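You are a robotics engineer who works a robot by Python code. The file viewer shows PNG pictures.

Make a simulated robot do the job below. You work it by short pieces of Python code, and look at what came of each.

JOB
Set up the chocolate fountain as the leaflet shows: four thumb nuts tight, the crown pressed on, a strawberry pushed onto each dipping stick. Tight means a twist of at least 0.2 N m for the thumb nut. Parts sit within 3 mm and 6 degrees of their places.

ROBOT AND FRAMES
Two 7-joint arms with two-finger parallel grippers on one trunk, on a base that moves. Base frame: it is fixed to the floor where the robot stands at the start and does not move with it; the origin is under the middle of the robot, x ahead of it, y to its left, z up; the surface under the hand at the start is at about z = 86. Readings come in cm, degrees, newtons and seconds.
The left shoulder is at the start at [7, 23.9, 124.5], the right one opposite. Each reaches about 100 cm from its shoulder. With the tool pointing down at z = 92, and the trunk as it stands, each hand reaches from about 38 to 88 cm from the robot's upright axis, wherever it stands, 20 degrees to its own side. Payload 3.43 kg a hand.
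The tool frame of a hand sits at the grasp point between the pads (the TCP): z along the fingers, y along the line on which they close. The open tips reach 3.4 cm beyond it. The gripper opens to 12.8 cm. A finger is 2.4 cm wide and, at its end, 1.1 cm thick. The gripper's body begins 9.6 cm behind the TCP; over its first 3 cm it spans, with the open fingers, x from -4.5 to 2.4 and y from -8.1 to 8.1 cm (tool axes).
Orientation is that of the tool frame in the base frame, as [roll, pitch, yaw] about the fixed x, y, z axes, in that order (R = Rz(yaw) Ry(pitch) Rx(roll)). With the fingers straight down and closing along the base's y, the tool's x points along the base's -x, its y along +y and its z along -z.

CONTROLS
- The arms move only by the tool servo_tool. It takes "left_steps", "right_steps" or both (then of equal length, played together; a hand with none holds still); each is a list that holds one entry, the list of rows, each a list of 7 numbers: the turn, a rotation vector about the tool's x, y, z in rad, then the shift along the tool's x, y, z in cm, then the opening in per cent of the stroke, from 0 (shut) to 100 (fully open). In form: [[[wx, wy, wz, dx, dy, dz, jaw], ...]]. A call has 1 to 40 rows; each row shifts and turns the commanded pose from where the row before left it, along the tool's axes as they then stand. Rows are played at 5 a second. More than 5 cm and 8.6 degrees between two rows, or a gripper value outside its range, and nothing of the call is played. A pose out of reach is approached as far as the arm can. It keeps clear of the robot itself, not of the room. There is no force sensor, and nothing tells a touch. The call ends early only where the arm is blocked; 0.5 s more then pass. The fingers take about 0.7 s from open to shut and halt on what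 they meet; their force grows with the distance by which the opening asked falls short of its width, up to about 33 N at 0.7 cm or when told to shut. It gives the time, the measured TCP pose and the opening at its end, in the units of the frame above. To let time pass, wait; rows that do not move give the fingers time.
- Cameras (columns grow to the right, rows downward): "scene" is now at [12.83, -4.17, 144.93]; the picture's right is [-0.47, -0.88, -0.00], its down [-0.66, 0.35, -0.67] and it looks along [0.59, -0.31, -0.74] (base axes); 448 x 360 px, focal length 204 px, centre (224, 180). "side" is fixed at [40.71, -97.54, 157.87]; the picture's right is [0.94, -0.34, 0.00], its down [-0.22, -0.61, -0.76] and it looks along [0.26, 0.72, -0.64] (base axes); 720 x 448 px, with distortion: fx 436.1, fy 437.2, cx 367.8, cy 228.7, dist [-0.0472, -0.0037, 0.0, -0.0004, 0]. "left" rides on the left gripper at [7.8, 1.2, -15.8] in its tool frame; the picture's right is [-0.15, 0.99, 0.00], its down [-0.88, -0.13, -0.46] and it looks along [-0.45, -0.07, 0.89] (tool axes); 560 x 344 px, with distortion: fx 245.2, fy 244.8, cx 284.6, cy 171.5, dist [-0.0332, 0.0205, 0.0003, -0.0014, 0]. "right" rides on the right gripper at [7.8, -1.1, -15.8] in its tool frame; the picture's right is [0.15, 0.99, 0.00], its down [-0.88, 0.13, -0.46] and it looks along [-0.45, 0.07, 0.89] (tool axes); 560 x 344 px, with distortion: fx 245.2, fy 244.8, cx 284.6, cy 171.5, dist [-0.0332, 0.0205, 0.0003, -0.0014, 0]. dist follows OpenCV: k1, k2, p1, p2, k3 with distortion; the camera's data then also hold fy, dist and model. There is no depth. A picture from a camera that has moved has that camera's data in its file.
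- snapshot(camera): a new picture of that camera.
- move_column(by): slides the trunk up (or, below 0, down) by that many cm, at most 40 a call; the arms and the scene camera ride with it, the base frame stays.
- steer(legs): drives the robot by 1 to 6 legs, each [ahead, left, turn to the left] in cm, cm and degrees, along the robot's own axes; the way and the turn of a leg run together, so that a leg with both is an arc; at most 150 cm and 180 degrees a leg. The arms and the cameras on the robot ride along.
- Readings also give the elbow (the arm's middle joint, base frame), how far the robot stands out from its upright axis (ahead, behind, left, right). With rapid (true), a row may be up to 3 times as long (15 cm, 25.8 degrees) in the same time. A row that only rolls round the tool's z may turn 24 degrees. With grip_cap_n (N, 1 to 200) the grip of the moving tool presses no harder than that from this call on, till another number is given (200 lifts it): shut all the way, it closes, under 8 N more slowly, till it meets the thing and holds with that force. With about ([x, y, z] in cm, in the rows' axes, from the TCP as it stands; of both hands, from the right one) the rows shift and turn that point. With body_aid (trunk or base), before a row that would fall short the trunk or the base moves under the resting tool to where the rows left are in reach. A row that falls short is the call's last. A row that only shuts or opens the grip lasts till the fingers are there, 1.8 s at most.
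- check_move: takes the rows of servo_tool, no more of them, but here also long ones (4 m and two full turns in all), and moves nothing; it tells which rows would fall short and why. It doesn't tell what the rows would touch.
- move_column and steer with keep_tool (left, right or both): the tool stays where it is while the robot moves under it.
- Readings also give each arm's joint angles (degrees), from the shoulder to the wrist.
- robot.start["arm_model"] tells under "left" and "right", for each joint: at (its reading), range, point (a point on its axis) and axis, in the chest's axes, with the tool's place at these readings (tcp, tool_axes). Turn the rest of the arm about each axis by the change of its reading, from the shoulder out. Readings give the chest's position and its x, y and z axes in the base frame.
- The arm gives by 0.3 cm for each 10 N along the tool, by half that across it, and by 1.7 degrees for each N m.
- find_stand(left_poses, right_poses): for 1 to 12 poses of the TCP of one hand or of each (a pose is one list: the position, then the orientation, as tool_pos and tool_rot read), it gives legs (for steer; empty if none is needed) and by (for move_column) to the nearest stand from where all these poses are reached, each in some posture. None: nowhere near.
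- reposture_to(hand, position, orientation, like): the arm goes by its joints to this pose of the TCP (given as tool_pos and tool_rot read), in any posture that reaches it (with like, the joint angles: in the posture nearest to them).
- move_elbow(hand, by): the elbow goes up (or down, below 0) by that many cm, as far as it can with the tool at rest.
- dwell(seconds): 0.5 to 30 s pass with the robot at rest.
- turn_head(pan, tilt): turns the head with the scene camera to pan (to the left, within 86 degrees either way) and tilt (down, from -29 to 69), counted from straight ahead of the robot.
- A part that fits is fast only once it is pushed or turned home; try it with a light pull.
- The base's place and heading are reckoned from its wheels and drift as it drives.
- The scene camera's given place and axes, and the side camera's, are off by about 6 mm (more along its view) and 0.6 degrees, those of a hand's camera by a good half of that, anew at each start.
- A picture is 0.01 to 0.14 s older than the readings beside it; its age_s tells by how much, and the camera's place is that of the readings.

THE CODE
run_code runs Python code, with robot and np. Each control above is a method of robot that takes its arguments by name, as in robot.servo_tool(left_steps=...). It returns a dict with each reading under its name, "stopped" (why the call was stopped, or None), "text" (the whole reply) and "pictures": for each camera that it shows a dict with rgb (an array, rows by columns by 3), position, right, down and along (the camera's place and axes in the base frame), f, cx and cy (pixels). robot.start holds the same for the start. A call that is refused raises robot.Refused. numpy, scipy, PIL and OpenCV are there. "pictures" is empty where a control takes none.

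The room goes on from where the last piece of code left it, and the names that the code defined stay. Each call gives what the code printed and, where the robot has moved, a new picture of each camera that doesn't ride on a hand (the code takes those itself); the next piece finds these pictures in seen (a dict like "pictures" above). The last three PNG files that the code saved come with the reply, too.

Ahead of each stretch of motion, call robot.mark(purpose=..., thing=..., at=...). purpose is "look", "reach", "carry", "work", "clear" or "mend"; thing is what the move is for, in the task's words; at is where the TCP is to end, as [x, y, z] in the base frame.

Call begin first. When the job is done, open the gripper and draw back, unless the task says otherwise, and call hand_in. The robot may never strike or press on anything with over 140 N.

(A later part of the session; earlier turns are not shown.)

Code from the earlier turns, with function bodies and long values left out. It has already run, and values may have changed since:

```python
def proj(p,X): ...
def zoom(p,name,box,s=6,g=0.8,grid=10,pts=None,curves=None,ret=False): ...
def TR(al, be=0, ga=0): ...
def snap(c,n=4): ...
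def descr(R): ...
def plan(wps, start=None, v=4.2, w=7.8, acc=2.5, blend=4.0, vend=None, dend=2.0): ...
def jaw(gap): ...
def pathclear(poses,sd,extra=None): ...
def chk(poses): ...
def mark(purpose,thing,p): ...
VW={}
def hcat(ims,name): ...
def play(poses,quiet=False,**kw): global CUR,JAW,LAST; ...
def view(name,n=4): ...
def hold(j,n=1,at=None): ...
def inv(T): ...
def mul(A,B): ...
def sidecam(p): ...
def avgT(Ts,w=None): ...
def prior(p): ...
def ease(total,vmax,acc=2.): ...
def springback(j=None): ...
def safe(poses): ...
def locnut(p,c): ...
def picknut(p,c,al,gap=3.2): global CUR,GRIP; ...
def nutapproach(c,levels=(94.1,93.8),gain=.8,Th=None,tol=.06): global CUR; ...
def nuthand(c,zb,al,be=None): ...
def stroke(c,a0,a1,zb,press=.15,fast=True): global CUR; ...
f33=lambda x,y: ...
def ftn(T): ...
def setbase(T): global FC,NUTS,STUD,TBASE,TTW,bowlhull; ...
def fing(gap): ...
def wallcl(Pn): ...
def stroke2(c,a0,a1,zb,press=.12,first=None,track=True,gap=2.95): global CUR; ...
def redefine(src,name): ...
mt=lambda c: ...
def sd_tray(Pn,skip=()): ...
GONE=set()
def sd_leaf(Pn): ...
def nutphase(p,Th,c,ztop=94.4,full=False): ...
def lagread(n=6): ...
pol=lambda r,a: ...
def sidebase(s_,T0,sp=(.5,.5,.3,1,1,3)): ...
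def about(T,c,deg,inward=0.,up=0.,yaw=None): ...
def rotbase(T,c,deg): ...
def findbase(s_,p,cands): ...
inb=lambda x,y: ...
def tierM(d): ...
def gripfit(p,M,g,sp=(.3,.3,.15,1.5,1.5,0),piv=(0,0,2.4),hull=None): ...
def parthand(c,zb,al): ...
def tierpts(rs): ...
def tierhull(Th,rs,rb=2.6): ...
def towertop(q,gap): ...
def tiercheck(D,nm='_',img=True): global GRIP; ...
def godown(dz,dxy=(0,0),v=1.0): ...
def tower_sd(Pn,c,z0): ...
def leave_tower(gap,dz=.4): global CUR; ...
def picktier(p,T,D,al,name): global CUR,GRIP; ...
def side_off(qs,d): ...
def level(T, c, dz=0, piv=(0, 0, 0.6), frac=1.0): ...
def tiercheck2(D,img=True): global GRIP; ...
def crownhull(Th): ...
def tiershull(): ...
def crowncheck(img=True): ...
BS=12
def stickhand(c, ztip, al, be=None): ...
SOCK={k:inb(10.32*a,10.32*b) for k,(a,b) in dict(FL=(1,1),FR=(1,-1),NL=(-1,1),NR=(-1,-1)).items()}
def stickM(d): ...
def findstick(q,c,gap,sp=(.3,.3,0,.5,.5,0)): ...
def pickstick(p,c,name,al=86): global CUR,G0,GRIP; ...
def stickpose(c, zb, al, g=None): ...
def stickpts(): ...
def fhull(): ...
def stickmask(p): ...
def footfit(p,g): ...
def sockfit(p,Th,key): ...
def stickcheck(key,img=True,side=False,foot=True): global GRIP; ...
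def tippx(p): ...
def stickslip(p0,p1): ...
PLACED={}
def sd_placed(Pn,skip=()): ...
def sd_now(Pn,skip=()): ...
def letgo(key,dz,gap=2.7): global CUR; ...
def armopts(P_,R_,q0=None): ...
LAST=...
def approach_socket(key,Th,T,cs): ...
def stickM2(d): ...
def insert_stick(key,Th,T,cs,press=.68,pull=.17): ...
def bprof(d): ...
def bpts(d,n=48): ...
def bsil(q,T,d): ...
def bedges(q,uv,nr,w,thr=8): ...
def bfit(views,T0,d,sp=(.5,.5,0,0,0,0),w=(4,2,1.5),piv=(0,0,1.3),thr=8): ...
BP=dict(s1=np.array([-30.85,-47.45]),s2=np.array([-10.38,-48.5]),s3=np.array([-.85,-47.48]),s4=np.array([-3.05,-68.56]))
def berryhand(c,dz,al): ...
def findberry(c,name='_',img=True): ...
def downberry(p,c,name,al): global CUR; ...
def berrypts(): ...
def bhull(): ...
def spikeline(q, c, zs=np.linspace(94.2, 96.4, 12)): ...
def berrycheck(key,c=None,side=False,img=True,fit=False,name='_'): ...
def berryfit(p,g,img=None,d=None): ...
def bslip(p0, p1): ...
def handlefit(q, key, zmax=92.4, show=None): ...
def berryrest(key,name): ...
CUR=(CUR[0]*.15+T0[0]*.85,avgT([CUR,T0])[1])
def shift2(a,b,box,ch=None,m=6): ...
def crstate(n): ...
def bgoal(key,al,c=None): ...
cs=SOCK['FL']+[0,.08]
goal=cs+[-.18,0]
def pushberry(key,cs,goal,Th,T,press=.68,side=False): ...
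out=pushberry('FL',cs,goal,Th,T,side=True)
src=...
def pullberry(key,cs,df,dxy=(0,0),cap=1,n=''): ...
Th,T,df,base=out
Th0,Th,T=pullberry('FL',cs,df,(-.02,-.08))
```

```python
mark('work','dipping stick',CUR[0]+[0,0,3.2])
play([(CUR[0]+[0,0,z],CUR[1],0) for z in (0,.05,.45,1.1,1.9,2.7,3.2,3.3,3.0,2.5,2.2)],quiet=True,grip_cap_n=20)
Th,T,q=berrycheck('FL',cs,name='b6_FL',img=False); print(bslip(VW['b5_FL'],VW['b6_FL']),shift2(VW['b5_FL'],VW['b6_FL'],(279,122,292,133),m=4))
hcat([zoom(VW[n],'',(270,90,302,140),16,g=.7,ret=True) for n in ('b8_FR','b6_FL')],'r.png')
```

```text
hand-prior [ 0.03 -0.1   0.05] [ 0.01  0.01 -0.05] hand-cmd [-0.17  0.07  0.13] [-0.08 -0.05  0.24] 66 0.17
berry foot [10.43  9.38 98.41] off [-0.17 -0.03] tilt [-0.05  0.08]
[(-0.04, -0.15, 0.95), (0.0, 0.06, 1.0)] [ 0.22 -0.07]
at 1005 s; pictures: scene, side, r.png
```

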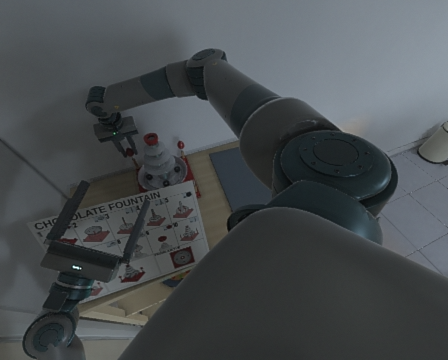

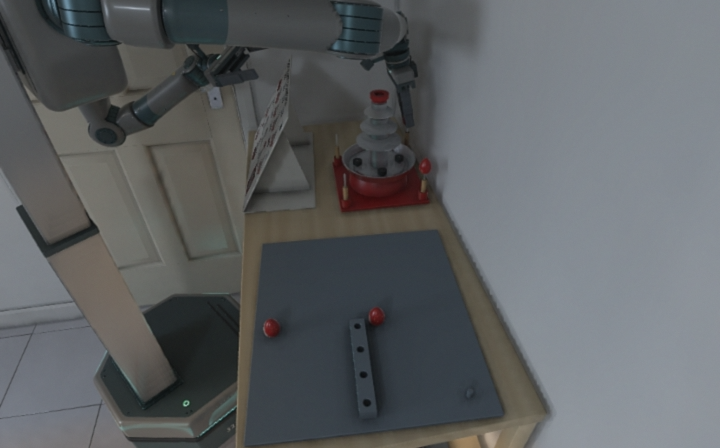

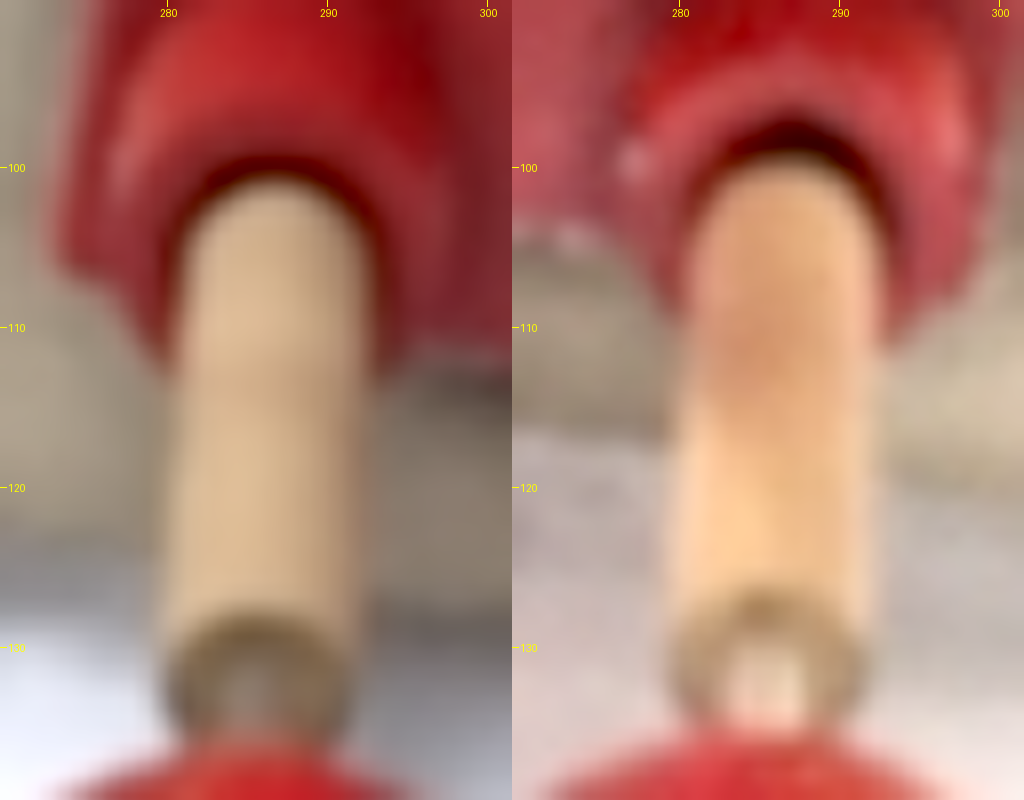

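```python
mark('work','dipping stick',CUR[0]-[0,0,2.9])
godown(-1.1,(0,.02),v=.45); Th,T,q=berrycheck('FL',cs,name='_',img=False); d=(Th[0]-CUR[0])[2]; sl=bslip(VW['b6_FL'],VW['_']); print(d,sl)
assert d<.28 and abs(sl[1][1])<.5
d1=95.53-T[0][2]
play([(CUR[0]+np.array([0,-.04,0])*min(1,z/d1)+[0,0,z],CUR[1],0) for z in list(d1*ease(abs(d1),.7,1.5)[:-1])+[d1,d1-.35,d1-.62,d1-.8]],quiet=True,grip_cap_n=30)
Th,T,q=berrycheck('FL',cs,name='b7_FL',img=False); df=(Th[0]-CUR[0])[2]-.08; print('   N',round(df*33,1),bslip(VW['b6_FL'],VW['b7_FL']))
Th0,Th,T=pullberry('FL',cs,df,(0,0),n='b')
```

```text
hand-prior [-0.05  0.05  0.15] [-0.03  0.06 -0.03] hand-cmd [-0.24  0.07  0.19] [-0.07 -0.05  0.27] 51 0.24
berry foot [10.36  9.4  97.37] off [-0.24 -0.01] tilt [-0.05  0.07]
0.18566264526194232 [(0.04, 0.08, 0.97), (-0.0, -0.01, 1.0)]
hand-prior [-0.18 -0.09  0.12] [-0.05  0.06 -0.03] hand-cmd [-0.26  0.21  0.92] [ 0.05 -0.36  0.34] 51 0.13
berry foot [10.37  9.5  95.47] off [-0.24  0.09] tilt [-0.36 -0.05]
   N 27.9 [(-0.21, 0.11, 0.95), (0.2, 0.12, 0.99)]
hand-prior [-0.08 -0.1   0.16] [-0.04  0.03 -0.02] hand-cmd [-0.2   0.16  0.05] [ 0.31 -0.21  0.29] 49 0.11
berry foot [10.41  9.48 95.47] off [-0.19  0.06] tilt [-0.21 -0.31]
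hand-prior [-0.14 -0.07  0.03] [-0.01  0.03 -0.06] hand-cmd [-0.19  0.06  0.13] [0.14 0.04 0.28] 60 0.23
berry foot [10.4   9.37 96.15] off [-0.2  -0.05] tilt [ 0.04 -0.14]
   hand rose [ 0.01 -0.1   0.68] berry px [(0.71, 0.33, 0.92), (-0.42, 0.32, 0.97)] handle top px [1.31 0.72] socket px [ 1.19 -1.81] gap 3.12
at 1011 s; pictures: scene, side, r.png, s.png
```

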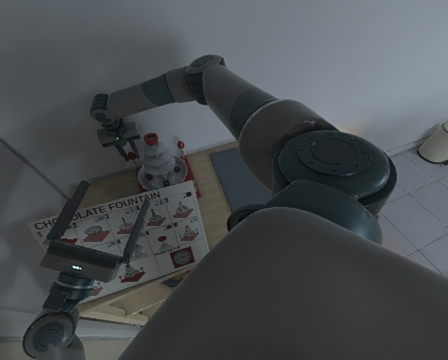

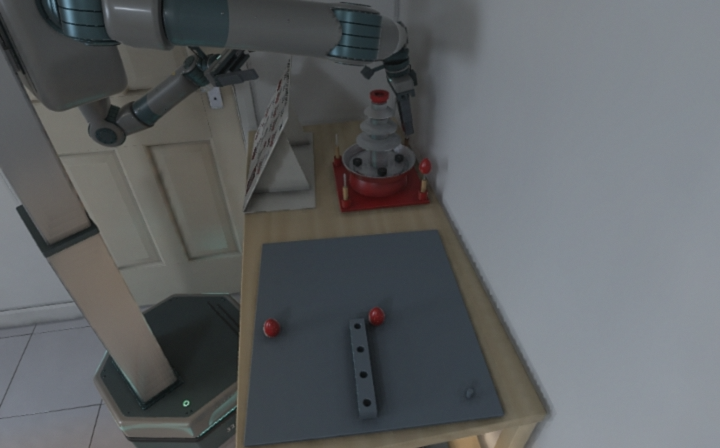

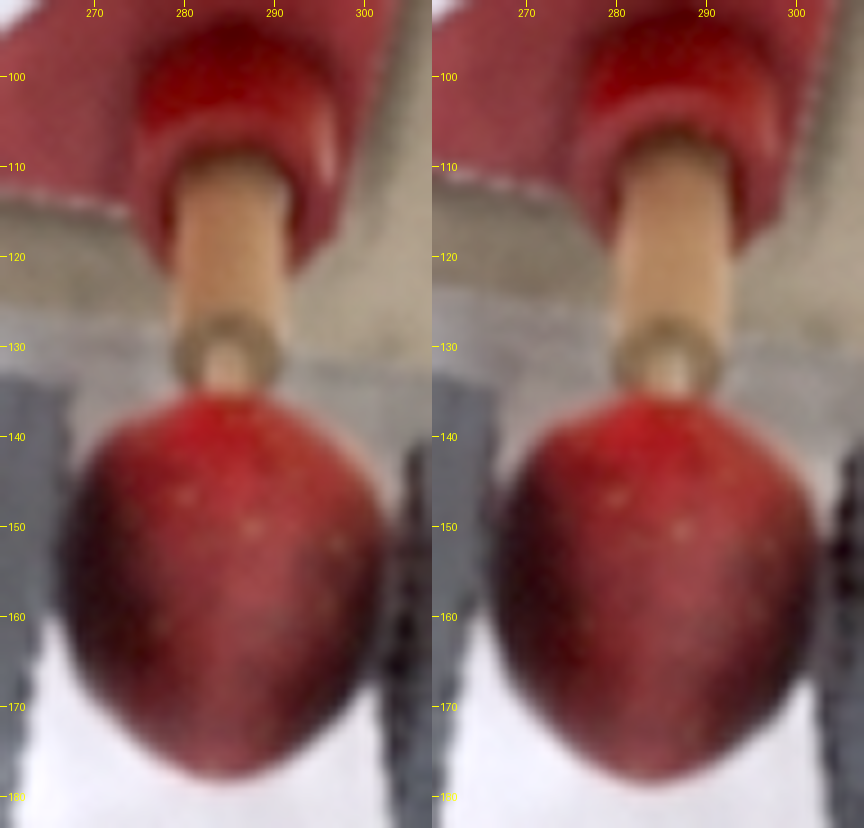

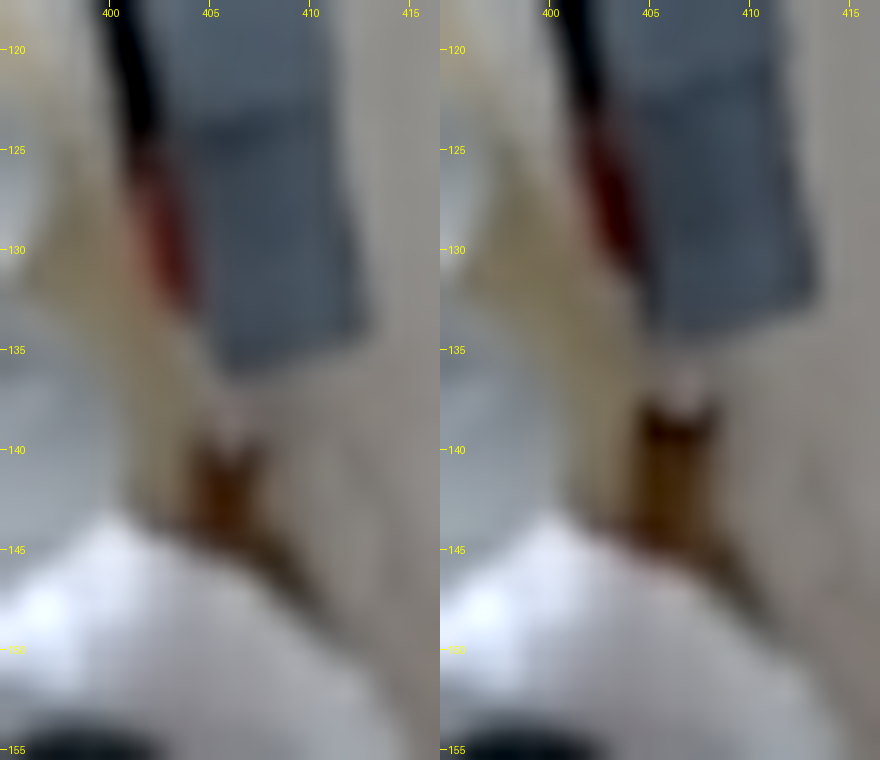

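```python
src='''
def setberry(key,Th0,Th,dxy=(0,0)):
    global CUR
    dz=-(Th[0]-Th0[0])[2]-.16; dn=(CUR[0]+np.r_[dxy,dz],CUR[1]); mark('carry','strawberry',dn[0])
    play([(CUR[0]+np.r_[dxy,dz]*t,CUR[1],0) for t in (.25,.65,.92,1)],quiet=True,grip_cap_n=6)
    mark('clear','strawberry',dn[0]+[0,0,7]); play([(*dn,jaw(4.8))],quiet=True); PLACED[key]='berry'
    Th,T=berryrest(key,'rb_'+key); CUR=avgT([CUR,Th],[.3,.7])
'''
exec(src); setberry('FL',Th0,Th,(0,-.01))
for al in (20,86,160,170,180):
    G=berryhand(BP['s2'],0,al); print(al,pathclear([(*G,jaw(4.7))],lambda X:sd_now(X,('s2',))))
armopts(*berryhand(BP['s2'],0,170))
```

```text
hand-prior [-0.09 -0.03  0.06] [0.   0.04 0.  ] hand-cmd [-0.17  0.06  0.05] [0.2  0.07 0.31] 56 0.17
berry rests [10.35  9.37 95.55] off [-0.25  0.04] {'n': 50, 'inl': 18, 'med': 0.73, 'mean': 0.73}
handle top off [0.05 0.1 ] tip off [0.1  0.17] 33 22 0.24
r.png px = 244.562 + x/8, 94.5625 + y/8
20 [1.4]
86 [-1.4]
160 [-0.4]
170 [0.]
180 [0.5]
[-66. 119. -36. 101. 120.  20.  41.] [-15. -39. 146.] forearm axis to tower 45.5 to leaflet 38.0
[-61. 116. -36. 101. 124.  17.  34.] [-16. -41. 146.] forearm axis to tower 45.5 to leaflet 38.6
[-56. 114. -36. 101. 130.  13.  24.] [-18. -43. 147.] forearm axis to tower 45.5 to leaflet 38.9
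[-51. 111. -38. 101. 142.  10.   9.] [-19. -44. 147.] forearm axis to tower 45.5 to leaflet 39.0
[-45. 108. -40. 101. 162.   8. -13.] [-20. -46. 147.] forearm axis to tower 45.5 to leaflet 39.1
[ -27.  103.  -50.  101. -148.   10.  -69.] [-24. -50. 146.] forearm axis to tower 45.5 to leaflet 39.1
[ -14.  101.  -59.  101. -134.   12.  -86.] [-25. -51. 146.] forearm axis to tower 45.5 to leaflet 39.1
[   3.  100.  -72.  101. -126.   16.  -98.] [-27. -53. 145.] forearm axis to tower 45.5 to leaflet 39.1
[  23.   99.  -88.  101. -121.   19. -106.] [-29. -54. 144.] forearm axis to tower 45.5 to leaflet 39.1
[  44.  100. -105.  101. -118.   23. -111.] [-30. -55. 143.] forearm axis to tower 45.5 to leaflet 39.1
[  62.  101. -119.  101. -117.   26. -116.] [-32. -56. 142.] forearm axis to tower 45.5 to leaflet 39.1
[  75.  103. -129.  101. -116.   30. -120.] [-34. -57. 140.] forearm axis to tower 45.5 to leaflet 39.1
[  86.  105. -135.  101. -116.   34. -123.] [-36. -58. 139.] forearm axis to tower 45.5 to leaflet 39.1
[  94.  108. -139.  101. -116.   38. -126.] [-37. -58. 137.] forearm axis to tower 45.5 to leaflet 39.1
[ 101.  110. -142.  101. -116.   42. -129.] [-39. -58. 136.] forearm axis to tower 45.5 to leaflet 39.1
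[ 106.  113. -143.  101. -117.   45. -132.] [-40. -59. 134.] forearm axis to tower 45.5 to leaflet 39.1
[ 111.  116. -144.  101. -118.   49. -135.] [-42. -59. 132.] forearm axis to tower 45.5 to leaflet 39.1
[ 115.  119. -144.  101. -119.   53. -137.] [-43. -59. 130.] forearm axis to tower 45.5 to leaflet 39.1
[ 119.  121. -144.  101. -120.   57. -140.] [-44. -58. 128.] forearm axis to tower 45.5 to leaflet 39.1
[ 123.  124. -144.  101. -121.   60. -142.] [-45. -58. 126.] forearm axis to tower 45.5 to leaflet 39.1
[ 127.  127. -143.  101. -123.   64. -145.] [-46. -57. 124.] forearm axis to tower 45.5 to leaflet 39.1
[ 130.  130. -142.  101. -125.   67. -147.] [-47. -56. 122.] forearm axis to tower 45.5 to leaflet 39.1
[ 133.  132. -141.  101. -126.   71. -150.] [-48. -55. 120.] forearm axis to tower 45.5 to leaflet 39.1
[ 136.  135. -139.  101. -128.   74. -153.] [-49. -54. 118.] forearm axis to tower 45.5 to leaflet 39.1
at 1013 s; pictures: scene, side, r.png
```

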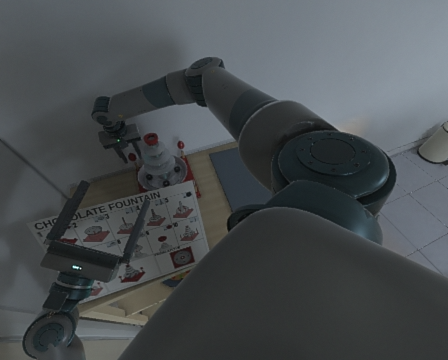

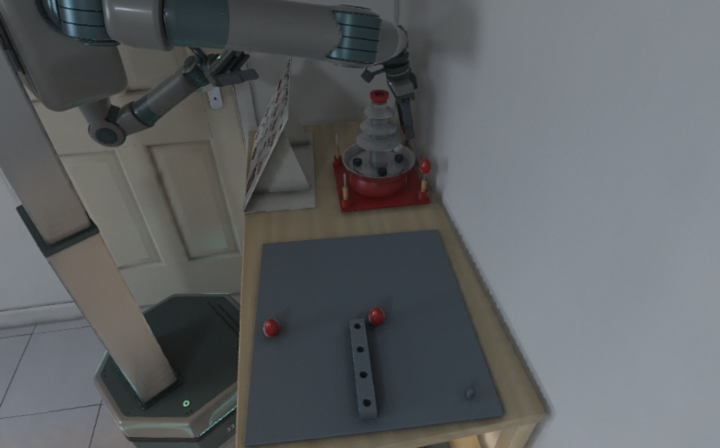

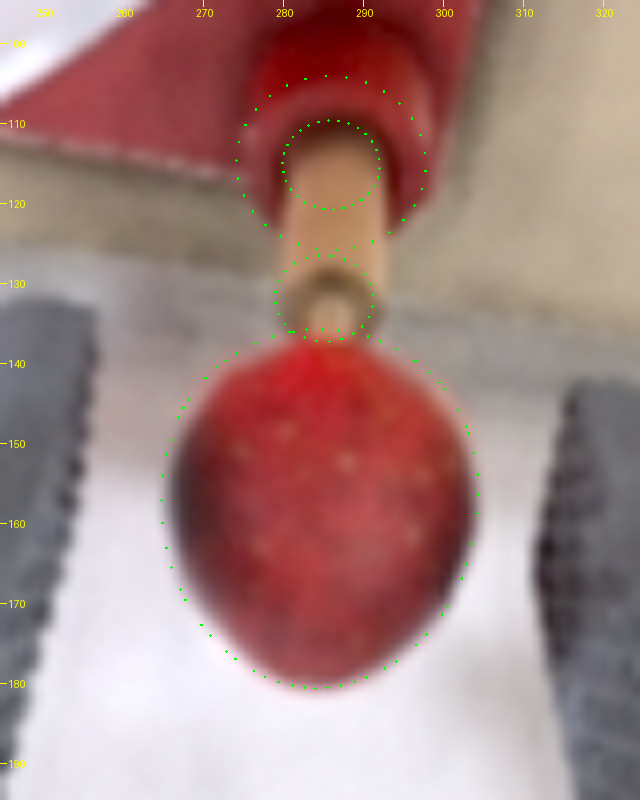

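```python
for al in (0,10,20,30,40):
    G=berryhand(BP['s2'],0,al); print(al,pathclear([(*G,jaw(4.7))],lambda X:sd_now(X,('s2',))))
G=berryhand(BP['s2'],4.6,22)
wps=[(np.r_[CUR[0][:2]+[-.1,0],106.3],CUR[1],jaw(4.9),1.5),(np.array([9.0,-14,107.3]),TR(178,BS),jaw(5),6),(np.array([-2.,-34,106.]),TR(95,BS),jaw(5),8),(G[0]+[0,1,4.5],TR(30,BS),jaw(5),3),(*G,jaw(5))]
ps=plan(wps,v=4.2); print(len(ps),pathclear(ps,sd_now)); chk(ps); armopts(*G)
```

```text
0 [0.7]
10 [1.2]
20 [1.4]
30 [1.]
40 [0.6]
29 [ 0.7  0.8  2.7  2.9  3.   3.2  3.4  3.7  3.8  4.4  5.7  6.2  6.6  7.   7.6  8.2  9.   9.8 10.8 11.1 11.6 11.6 10.2  8.5  7.2  6.   4.4  2.   1.2]
29 rows: every row is in reach
[-63. 126. -36.  89.  10.  25. -58.] [-13. -35. 149.] forearm axis to tower 43.1 to leaflet 37.9
[-60. 123. -34.  89.  -2.  24. -49.] [-14. -37. 149.] forearm axis to tower 43.5 to leaflet 38.5
[-57. 121. -33.  89. -14.  25. -39.] [-15. -38. 149.] forearm axis to tower 43.5 to leaflet 39.0
[-53. 118. -32.  89. -24.  26. -31.] [-16. -40. 149.] forearm axis to tower 43.5 to leaflet 39.4
[-50. 115. -32.  89. -34.  28. -23.] [-18. -42. 149.] forearm axis to tower 43.5 to leaflet 39.8
[-46. 113. -32.  89. -43.  30. -17.] [-19. -44. 149.] forearm axis to tower 43.5 to leaflet 40.1
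[-41. 110. -32.  89. -50.  33. -12.] [-20. -45. 148.] forearm axis to tower 43.5 to leaflet 40.4
[-36. 107. -33.  89. -57.  36.  -8.] [-21. -47. 148.] forearm axis to tower 43.5 to leaflet 40.6
[-30. 105. -35.  89. -62.  40.  -5.] [-23. -48. 147.] forearm axis to tower 43.5 to leaflet 40.7
[-22. 102. -39.  89. -67.  43.  -2.] [-24. -50. 146.] forearm axis to tower 43.5 to leaflet 40.9
[-11. 100. -46.  89. -72.  47.  -0.] [-25. -51. 145.] forearm axis to tower 43.5 to leaflet 41.0
[  5.  98. -58.  89. -76.  50.   1.] [-26. -52. 144.] forearm axis to tower 43.5 to leaflet 41.0
[ 28.  97. -76.  89. -80.  54.   2.] [-28. -53. 143.] forearm axis to tower 43.5 to leaflet 41.1
[ 55.  97. -99.  89. -83.  58.   3.] [-29. -54. 141.] forearm axis to tower 43.5 to leaflet 41.1
[  79.   98. -119.   89.  -87.   62.    3.] [-30. -55. 140.] forearm axis to tower 43.5 to leaflet 41.1
[  96.   99. -132.   89.  -90.   66.    3.] [-31. -55. 138.] forearm axis to tower 43.5 to leaflet 41.0
[ 108.  102. -140.   89.  -93.   70.    3.] [-32. -56. 136.] forearm axis to tower 43.5 to leaflet 41.0
[ 116.  104. -144.   89.  -96.   74.    3.] [-33. -56. 134.] forearm axis to tower 43.5 to leaflet 40.9
[ 123.  107. -147.   89.  -99.   77.    2.] [-34. -56. 132.] forearm axis to tower 43.5 to leaflet 40.8
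[ 144.  120. -147.   89. -115.   96.   -3.] [-38. -54. 123.] forearm axis to tower 43.5 to leaflet 39.5
[ 148.  123. -146.   89. -118.   99.   -5.] [-38. -54. 121.] forearm axis to tower 43.5 to leaflet 39.1
[ 151.  125. -145.   89. -122.  103.   -7.] [-39. -53. 119.] forearm axis to tower 43.5 to leaflet 38.6
at 1013 s; pictures: scene, side
```

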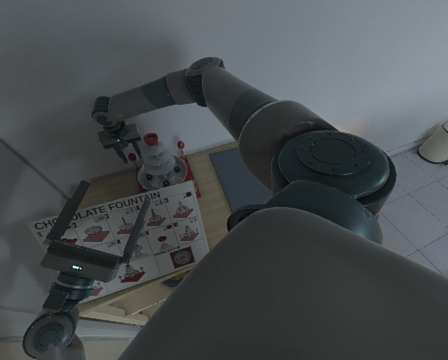

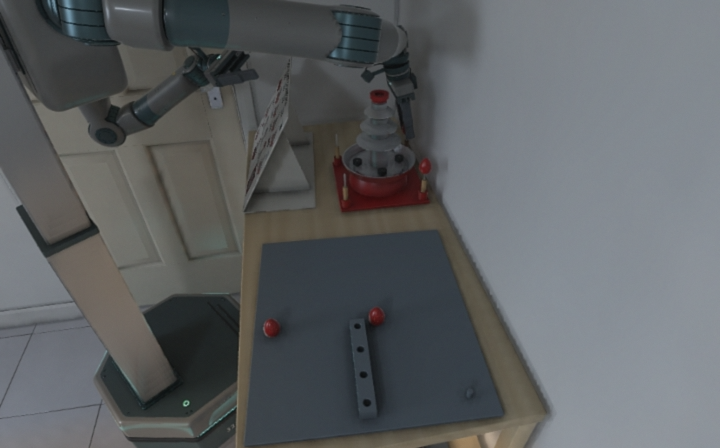

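```python
mark('reach','strawberry',berryhand(BP['s2'],0,22)[0]); play(ps,grip_cap_n=14)
T=findberry(BP['s2'],'q3')
s=sidecam(snap('side',24)); zoom(s,'s.png',(325,80,440,215),7,grid=10)
```

```text
t=1018.9 stop=None read tips [-10.92 -48.35  91.3 ] ori [22.2 11.8  0. ] gap 4.95 q [70.6, 97.8, -112.1, 91.3, -86.7, 60.4, 4.3] elbow [-30. -55. 140.] chest z 140.41
   read-cmd [-0.37  0.23 -0.27] rot [ 0.08 -0.19  0.2 ] | cam-cmd [-0.24  0.1  -0.07] rot [ 0.02 -0.2   0.2 ]
berry [-10.4  -48.45  86.5 ] {'n': 47, 'inl': 27, 'med': 0.37, 'mean': 0.37} free z [-10.69 -48.59  85.99] {'n': 47, 'inl': 32, 'med': 0.22, 'mean': 0.03}
r.png px = 242.556 + x/9, 92.5556 + y/9
s.png px = 324.571 + x/7, 79.5714 + y/7
at 1019 s; pictures: scene, side, r.png, s.png
```

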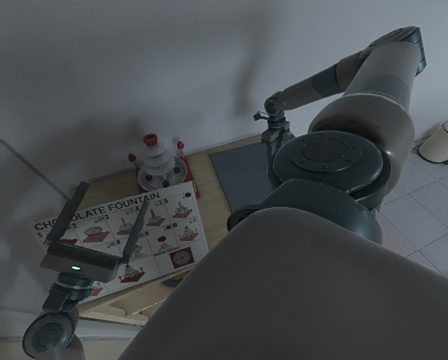

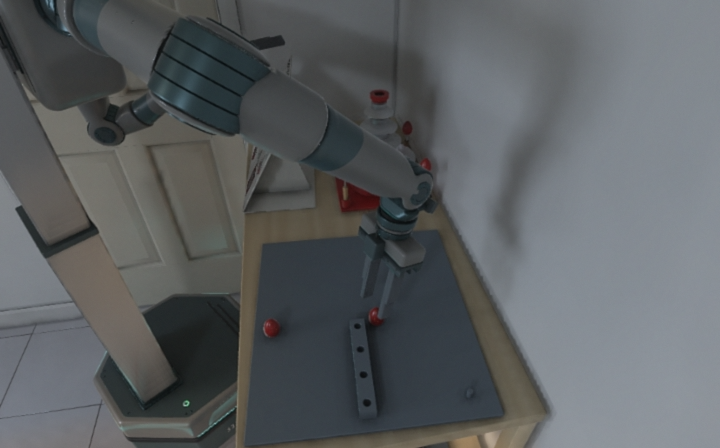

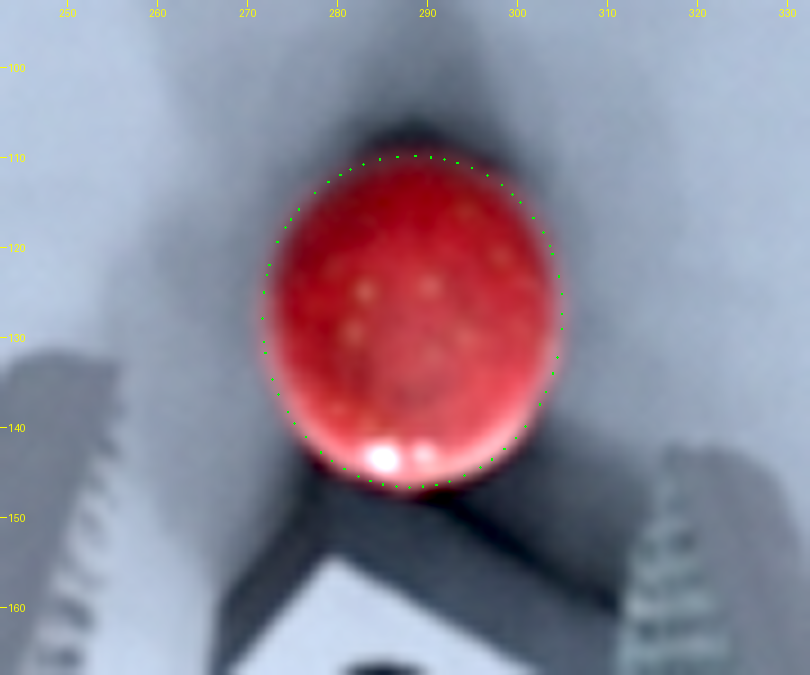

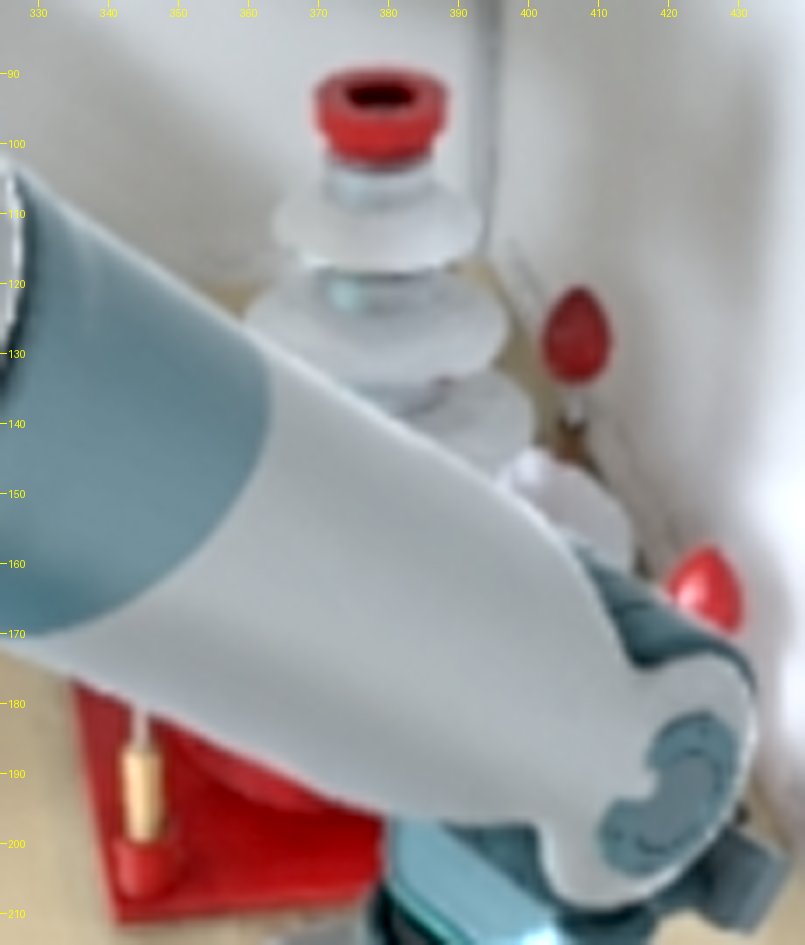

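```python
g0=downberry(VW['q3'],T[0][:2],'s2',22); g1=berryfit(VW['pre_s2'],g0,img='s.png')
```

```text
[2.3 1.6 1.5 1.4 1.4]
t=1020.7 stop=None read tips [-10.36 -48.55  87.19] ori [21.8 12.1  0.2] gap 4.74 q [67.0, 92.7, -116.0, 85.7, -82.7, 53.4, 2.5] elbow [-27. -53. 139.] chest z 140.4
   read-cmd [ 0.24 -0.04  0.21] rot [ 0.14  0.17 -0.24] | cam-cmd [0.11 0.04 0.26] rot [ 0.08  0.2  -0.19]
berry [-10.41 -48.47  86.5 ] {'n': 42, 'inl': 27, 'med': 0.35, 'mean': 0.26} free z [-10.63 -48.57  86.21] {'n': 44, 'inl': 33, 'med': 0.16, 'mean': 0.02}
r.png px = 237.556 + x/9, 121.556 + y/9
widest ring in tool [-0.11 -0.03  2.75] foot [ 0.18 -0.03  4.09]
berry in tool [ 0.17 -0.04  4.09] grow px -0.16 25 0.25
s.png px = 244.556 + x/9, 117.556 + y/9
at 1021 s; pictures: scene, side, r.png, s.png
```

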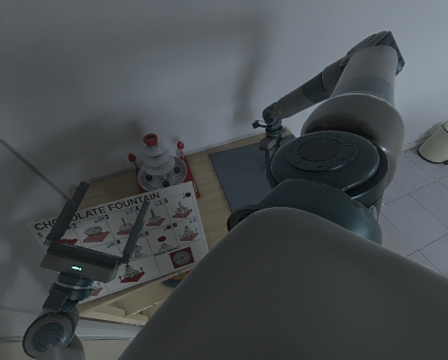

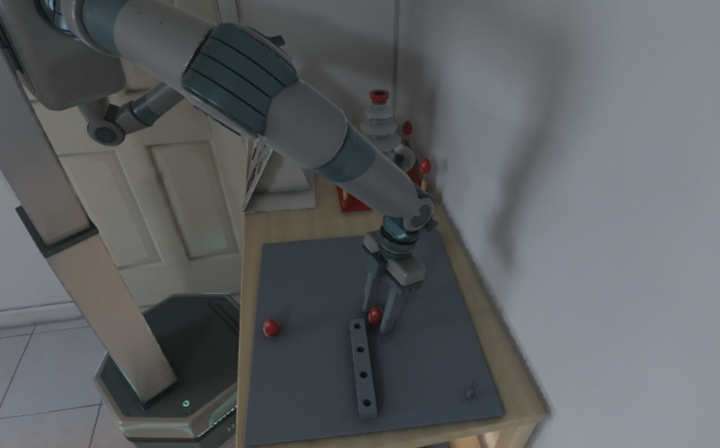

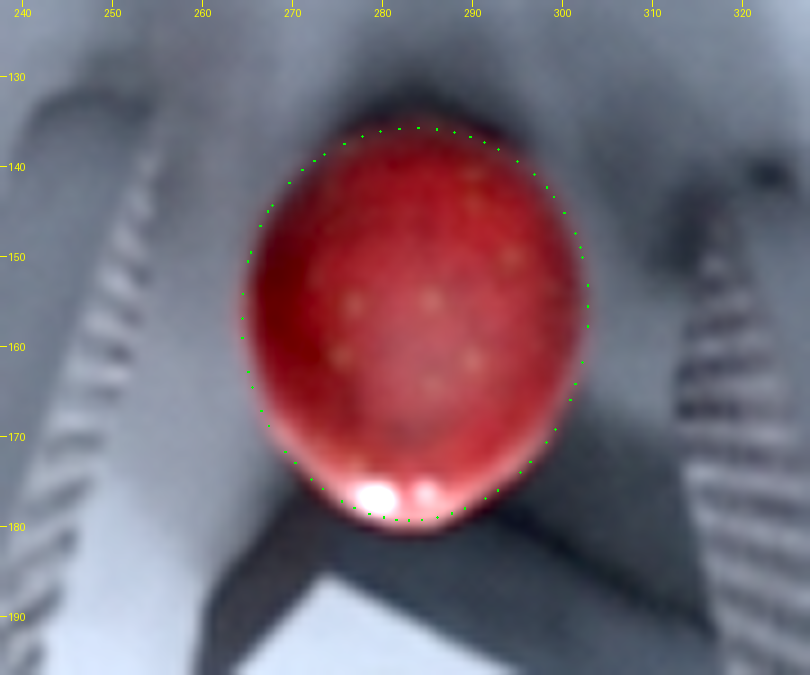

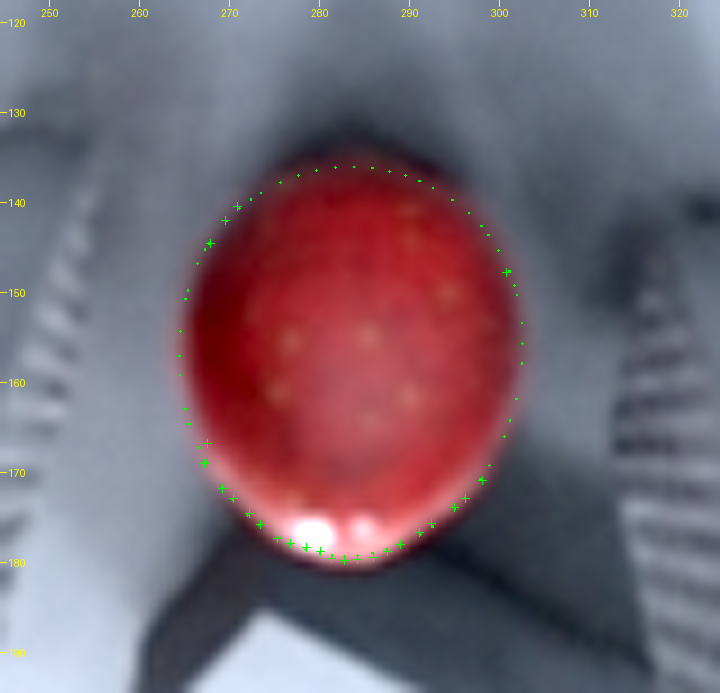

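```python
dn=(CUR[0]+[0,0,-.22]-.14*CUR[1][:,0]*[1,1,0],CUR[1])
play([(*dn,jaw(4.5))],quiet=True); T=findberry(T[0][:2],'pre_s2',img=False); g0=mul(inv(prior(VW['pre_s2'])),T); print(g0[0])
play(hold(0,1),grip_cap_n=14); GONE.add('s2'); p=view('gr_s2',10); print(bslip(VW['pre_s2'],p)); GRIP=(g0[0]*[1,0,1],g0[1]); G0=g0
hcat([zoom(VW[n],'',(260,126,308,184),12,g=.65,ret=True) for n in ('pre_s2','gr_s2')],'r.png')
G=stickpose(bgoal('NL',86),98.9,86); print(G[0],descr(G[1]))
wps=[(CUR[0]+[0,0,5],CUR[1],0,2),(np.array([-11.,-32,104.]),TR(65,BS),0,8),(np.array([-11.5,-17,106.]),G[1],0,6),(np.array([-11.3,6,105.6]),G[1],0,3),(*G,0)]
ps=plan(wps,v=4.0); print(len(ps),pathclear(ps,sd_now,berrypts())); chk(ps); armopts(*G)
```

```text
berry [-10.35 -48.38  86.5 ] {'n': 39, 'inl': 27, 'med': 0.26, 'mean': -0.0} free z [-10.33 -48.37  86.53] {'n': 39, 'inl': 25, 'med': 0.19, 'mean': 0.01}
[0.41 0.03 3.88]
t=1023.1 stop=None read tips [-10.5  -48.46  87.01] ori [21.9 11.8 -0.3] gap 3.05 q [66.8, 93.0, -116.0, 86.4, -83.5, 52.9, 3.3] elbow [-27. -53. 139.] chest z 140.4
   read-cmd [0.2  0.12 0.26] rot [-0.2  -0.3  -0.04] | cam-cmd [-0.05 -0.04  0.48] rot [-0.15 -0.11 -0.08]
[(0.12, 0.19, 0.84), (-0.02, 0.24, 0.97)]
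[ -9.98  10.68 102.78] [86.01 12.02  0.06]
20 [ 0.2  0.8  3.4  6.   8.9 11.9 15.3 16.4 13.2 10.1  7.3  5.4  5.   3.6  2.9  3.6  4.   3.6  2.5  2. ]
20 rows: every row is in reach
[ 108.   23. -145.   97.  -71.   54.    5.] [-12.  -8. 150.] forearm axis to tower 21.1 to leaflet 17.5
[ 106.   26. -140.   97.  -75.   58.    7.] [-11.  -9. 149.] forearm axis to tower 21.0 to leaflet 17.5
[ 103.   28. -136.   97.  -78.   62.    8.] [-10. -11. 147.] forearm axis to tower 20.9 to leaflet 17.5
[ 100.   30. -130.   97.  -82.   66.    9.] [-10. -12. 145.] forearm axis to tower 20.7 to leaflet 17.5
[  97.   33. -125.   97.  -85.   70.    9.] [-10. -13. 143.] forearm axis to tower 20.4 to leaflet 17.5
[  94.   34. -120.   97.  -88.   74.   10.] [ -9. -14. 141.] forearm axis to tower 20.0 to leaflet 17.5
[  90.   36. -114.   97.  -90.   78.   10.] [ -9. -15. 139.] forearm axis to tower 19.6 to leaflet 17.5
[  86.   37. -108.   97.  -93.   82.   10.] [ -9. -16. 137.] forearm axis to tower 19.1 to leaflet 17.5
[  82.   38. -101.   97.  -96.   87.    9.] [-10. -17. 135.] forearm axis to tower 18.5 to leaflet 17.5
[ 78.  38. -95.  97. -99.  91.   9.] [-10. -18. 133.] forearm axis to tower 17.8 to leaflet 17.5
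[  74.   38.  -89.   97. -102.   95.    8.] [-10. -18. 131.] forearm axis to tower 17.2 to leaflet 17.5
[  70.   38.  -82.   97. -105.   99.    7.] [-11. -18. 129.] forearm axis to tower 16.5 to leaflet 17.5
[  66.   38.  -76.   97. -108.  103.    6.] [-12. -18. 126.] forearm axis to tower 15.8 to leaflet 17.5
[  62.   37.  -70.   97. -111.  106.    4.] [-12. -18. 124.] forearm axis to tower 15.2 to leaflet 16.5
[  58.   35.  -64.   97. -115.  110.    3.] [-13. -18. 122.] forearm axis to tower 14.6 to leaflet 14.8
[  54.   34.  -58.   97. -118.  114.    1.] [-14. -17. 120.] forearm axis to tower 14.2 to leaflet 13.0
at 1023 s; pictures: scene, side, r.png
```

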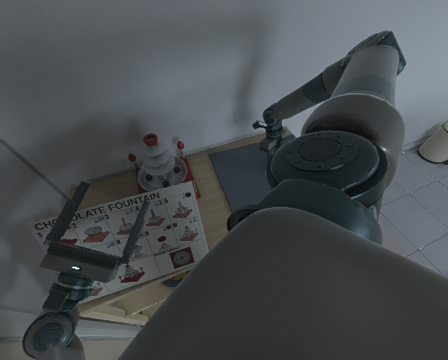

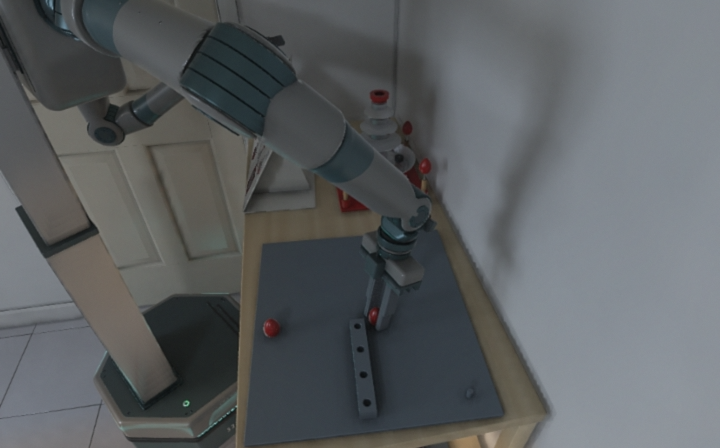

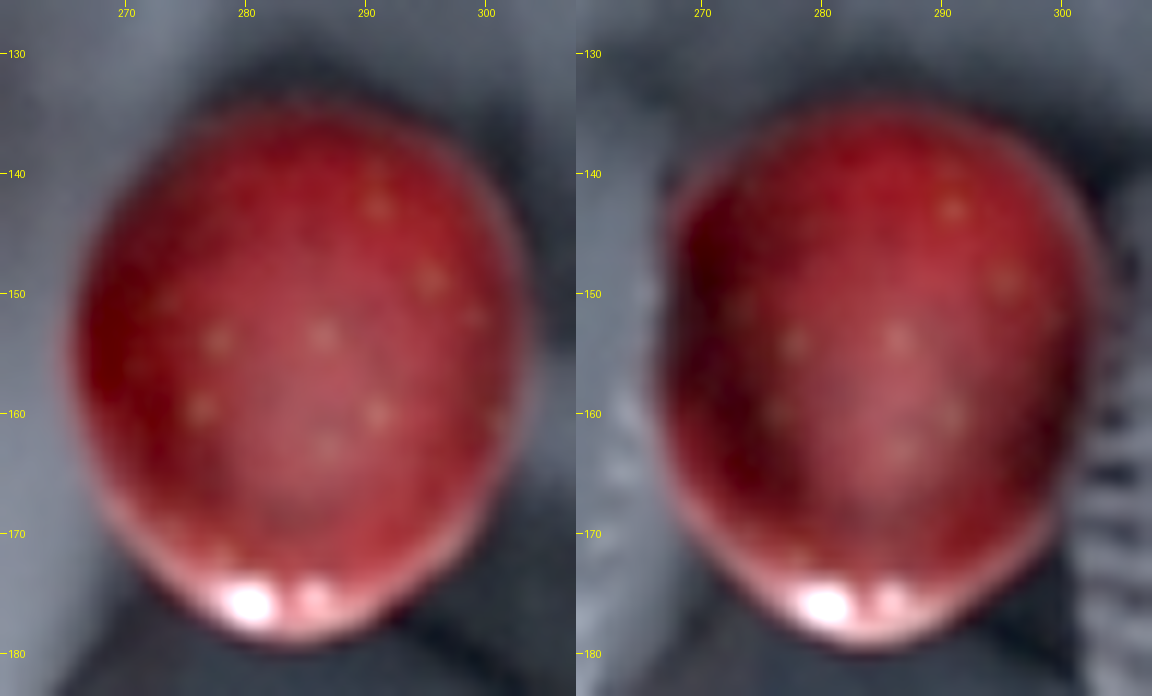

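```python
wps[0]=(CUR[0]+[.9,.2,5],CUR[1],0,2); ps=plan(wps,v=4.0); print(pathclear(ps,sd_now,berrypts()))
mark('carry','strawberry',G[0]); play(safe(ps))
GRIP=berryfit(view('_',10),GRIP,img='t.png')
Th,T,q=berrycheck('NL',name='hov_NL',side=True); o,lat=spikeline(q,SOCK['NL']); print(o,lat); handlefit(q,'NL')
```

```text
[ 0.4  1.2  3.7  6.1  9.  12.  15.2 16.5 13.3 10.1  7.3  5.4  5.   3.6  2.9  3.6  4.   3.6  2.5  2. ]
t=1027.5 stop=None read tips [-9.77 10.16 99.8 ] ori [86.  11.8  0.2] gap 3.05 q [80.6, 38.2, -98.3, 97.4, -97.4, 88.8, 9.6] elbow [-10. -17. 134.] chest z 140.5
   read-cmd [0.27 0.18 0.35] rot [ 0.23  0.12 -0.04] | cam-cmd [0.18 0.09 0.15] rot [ 0.02  0.02 -0.12]
berry in tool [0.47 0.05 3.88] grow px -0.81 27 0.26
t.png px = 244.556 + x/9, 117.556 + y/9
hand-prior [ 0.06 -0.03 -0.14] [-0.17 -0.01 -0.02] hand-cmd [0.28 0.1  0.11] [-0.04  0.06 -0.1 ] 126 0.43
berry foot [-9.68 10.42 99.  ] off [0.34 0.35] tilt [0.06 0.04]
r.png px = 249.562 + x/8, 79.5625 + y/8
s.png px = 320.528 + x/18, 111.528 + y/18
[-0.08 -0.09 -0.09 -0.09 -0.08 -0.07 -0.08 -0.08 -0.09 -0.07 -0.07 -0.09] [ 1.    0.08 -0.  ]
handle top off [-0.14 -0.07] tip off [-0.26 -0.13] 30 20 0.25
at 1028 s; pictures: scene, side, t.png, r.png, s.png
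```

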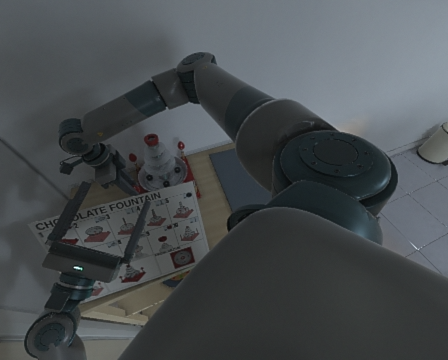

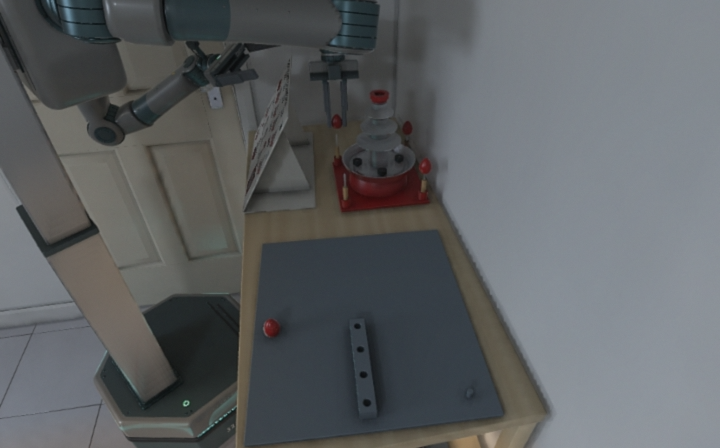

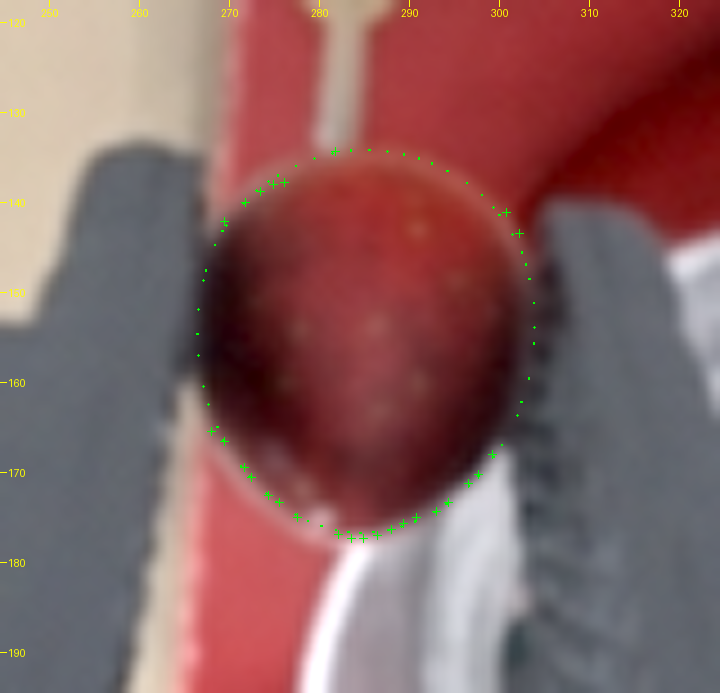

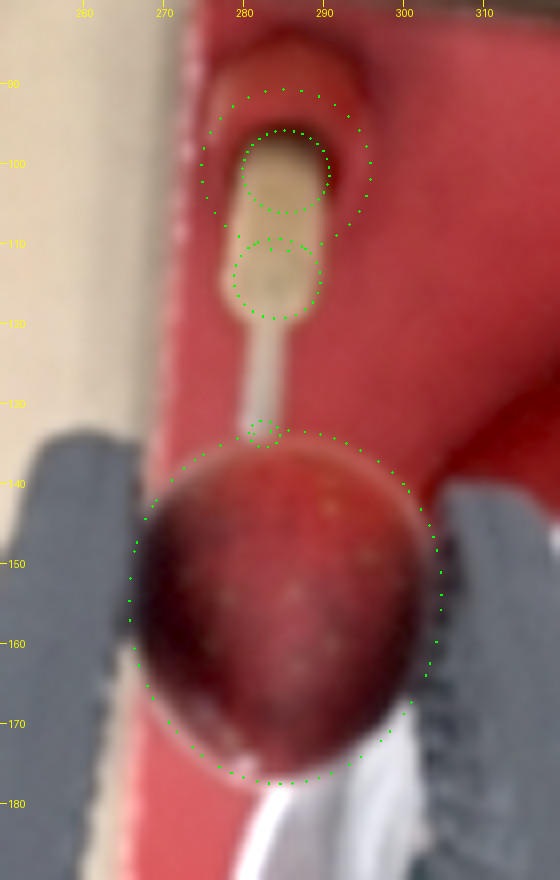

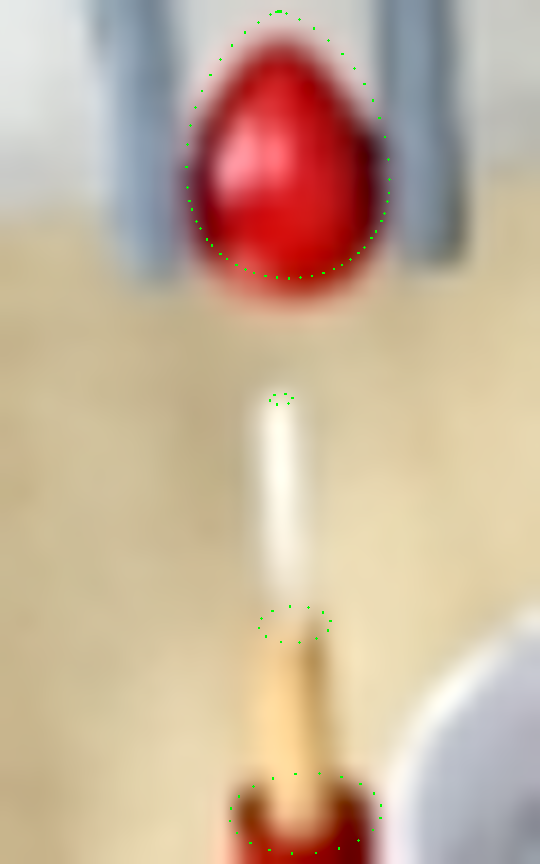

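```python
GRIP=(np.array([.40,0,3.88]),GRIP[1]); T=mul(Th,GRIP); cs=SOCK['NL']+[-.09,-.13]; goal=cs+.18*np.array([np.cos(np.radians(86)),np.sin(np.radians(86))])
godown(97.35-T[0][2],goal-T[0][:2],v=.6); Th,T,q=berrycheck('NL',cs,side=True,name='b1_NL'); print('to goal',goal-T[0][:2])
```

```text
hand-prior [ 0.15  0.04 -0.07] [-0.12 -0.03 -0.02] hand-cmd [0.41 0.18 0.11] [ 0.05  0.03 -0.05] 121 0.32
berry foot [-9.97 10.2  97.35] off [0.14 0.26] tilt [ 0.03 -0.05]
r.png px = 249.562 + x/8, 79.5625 + y/8
s.png px = 320.528 + x/18, 111.528 + y/18
to goal [-0.13 -0.08]
at 1029 s; pictures: scene, side, r.png, s.png
```

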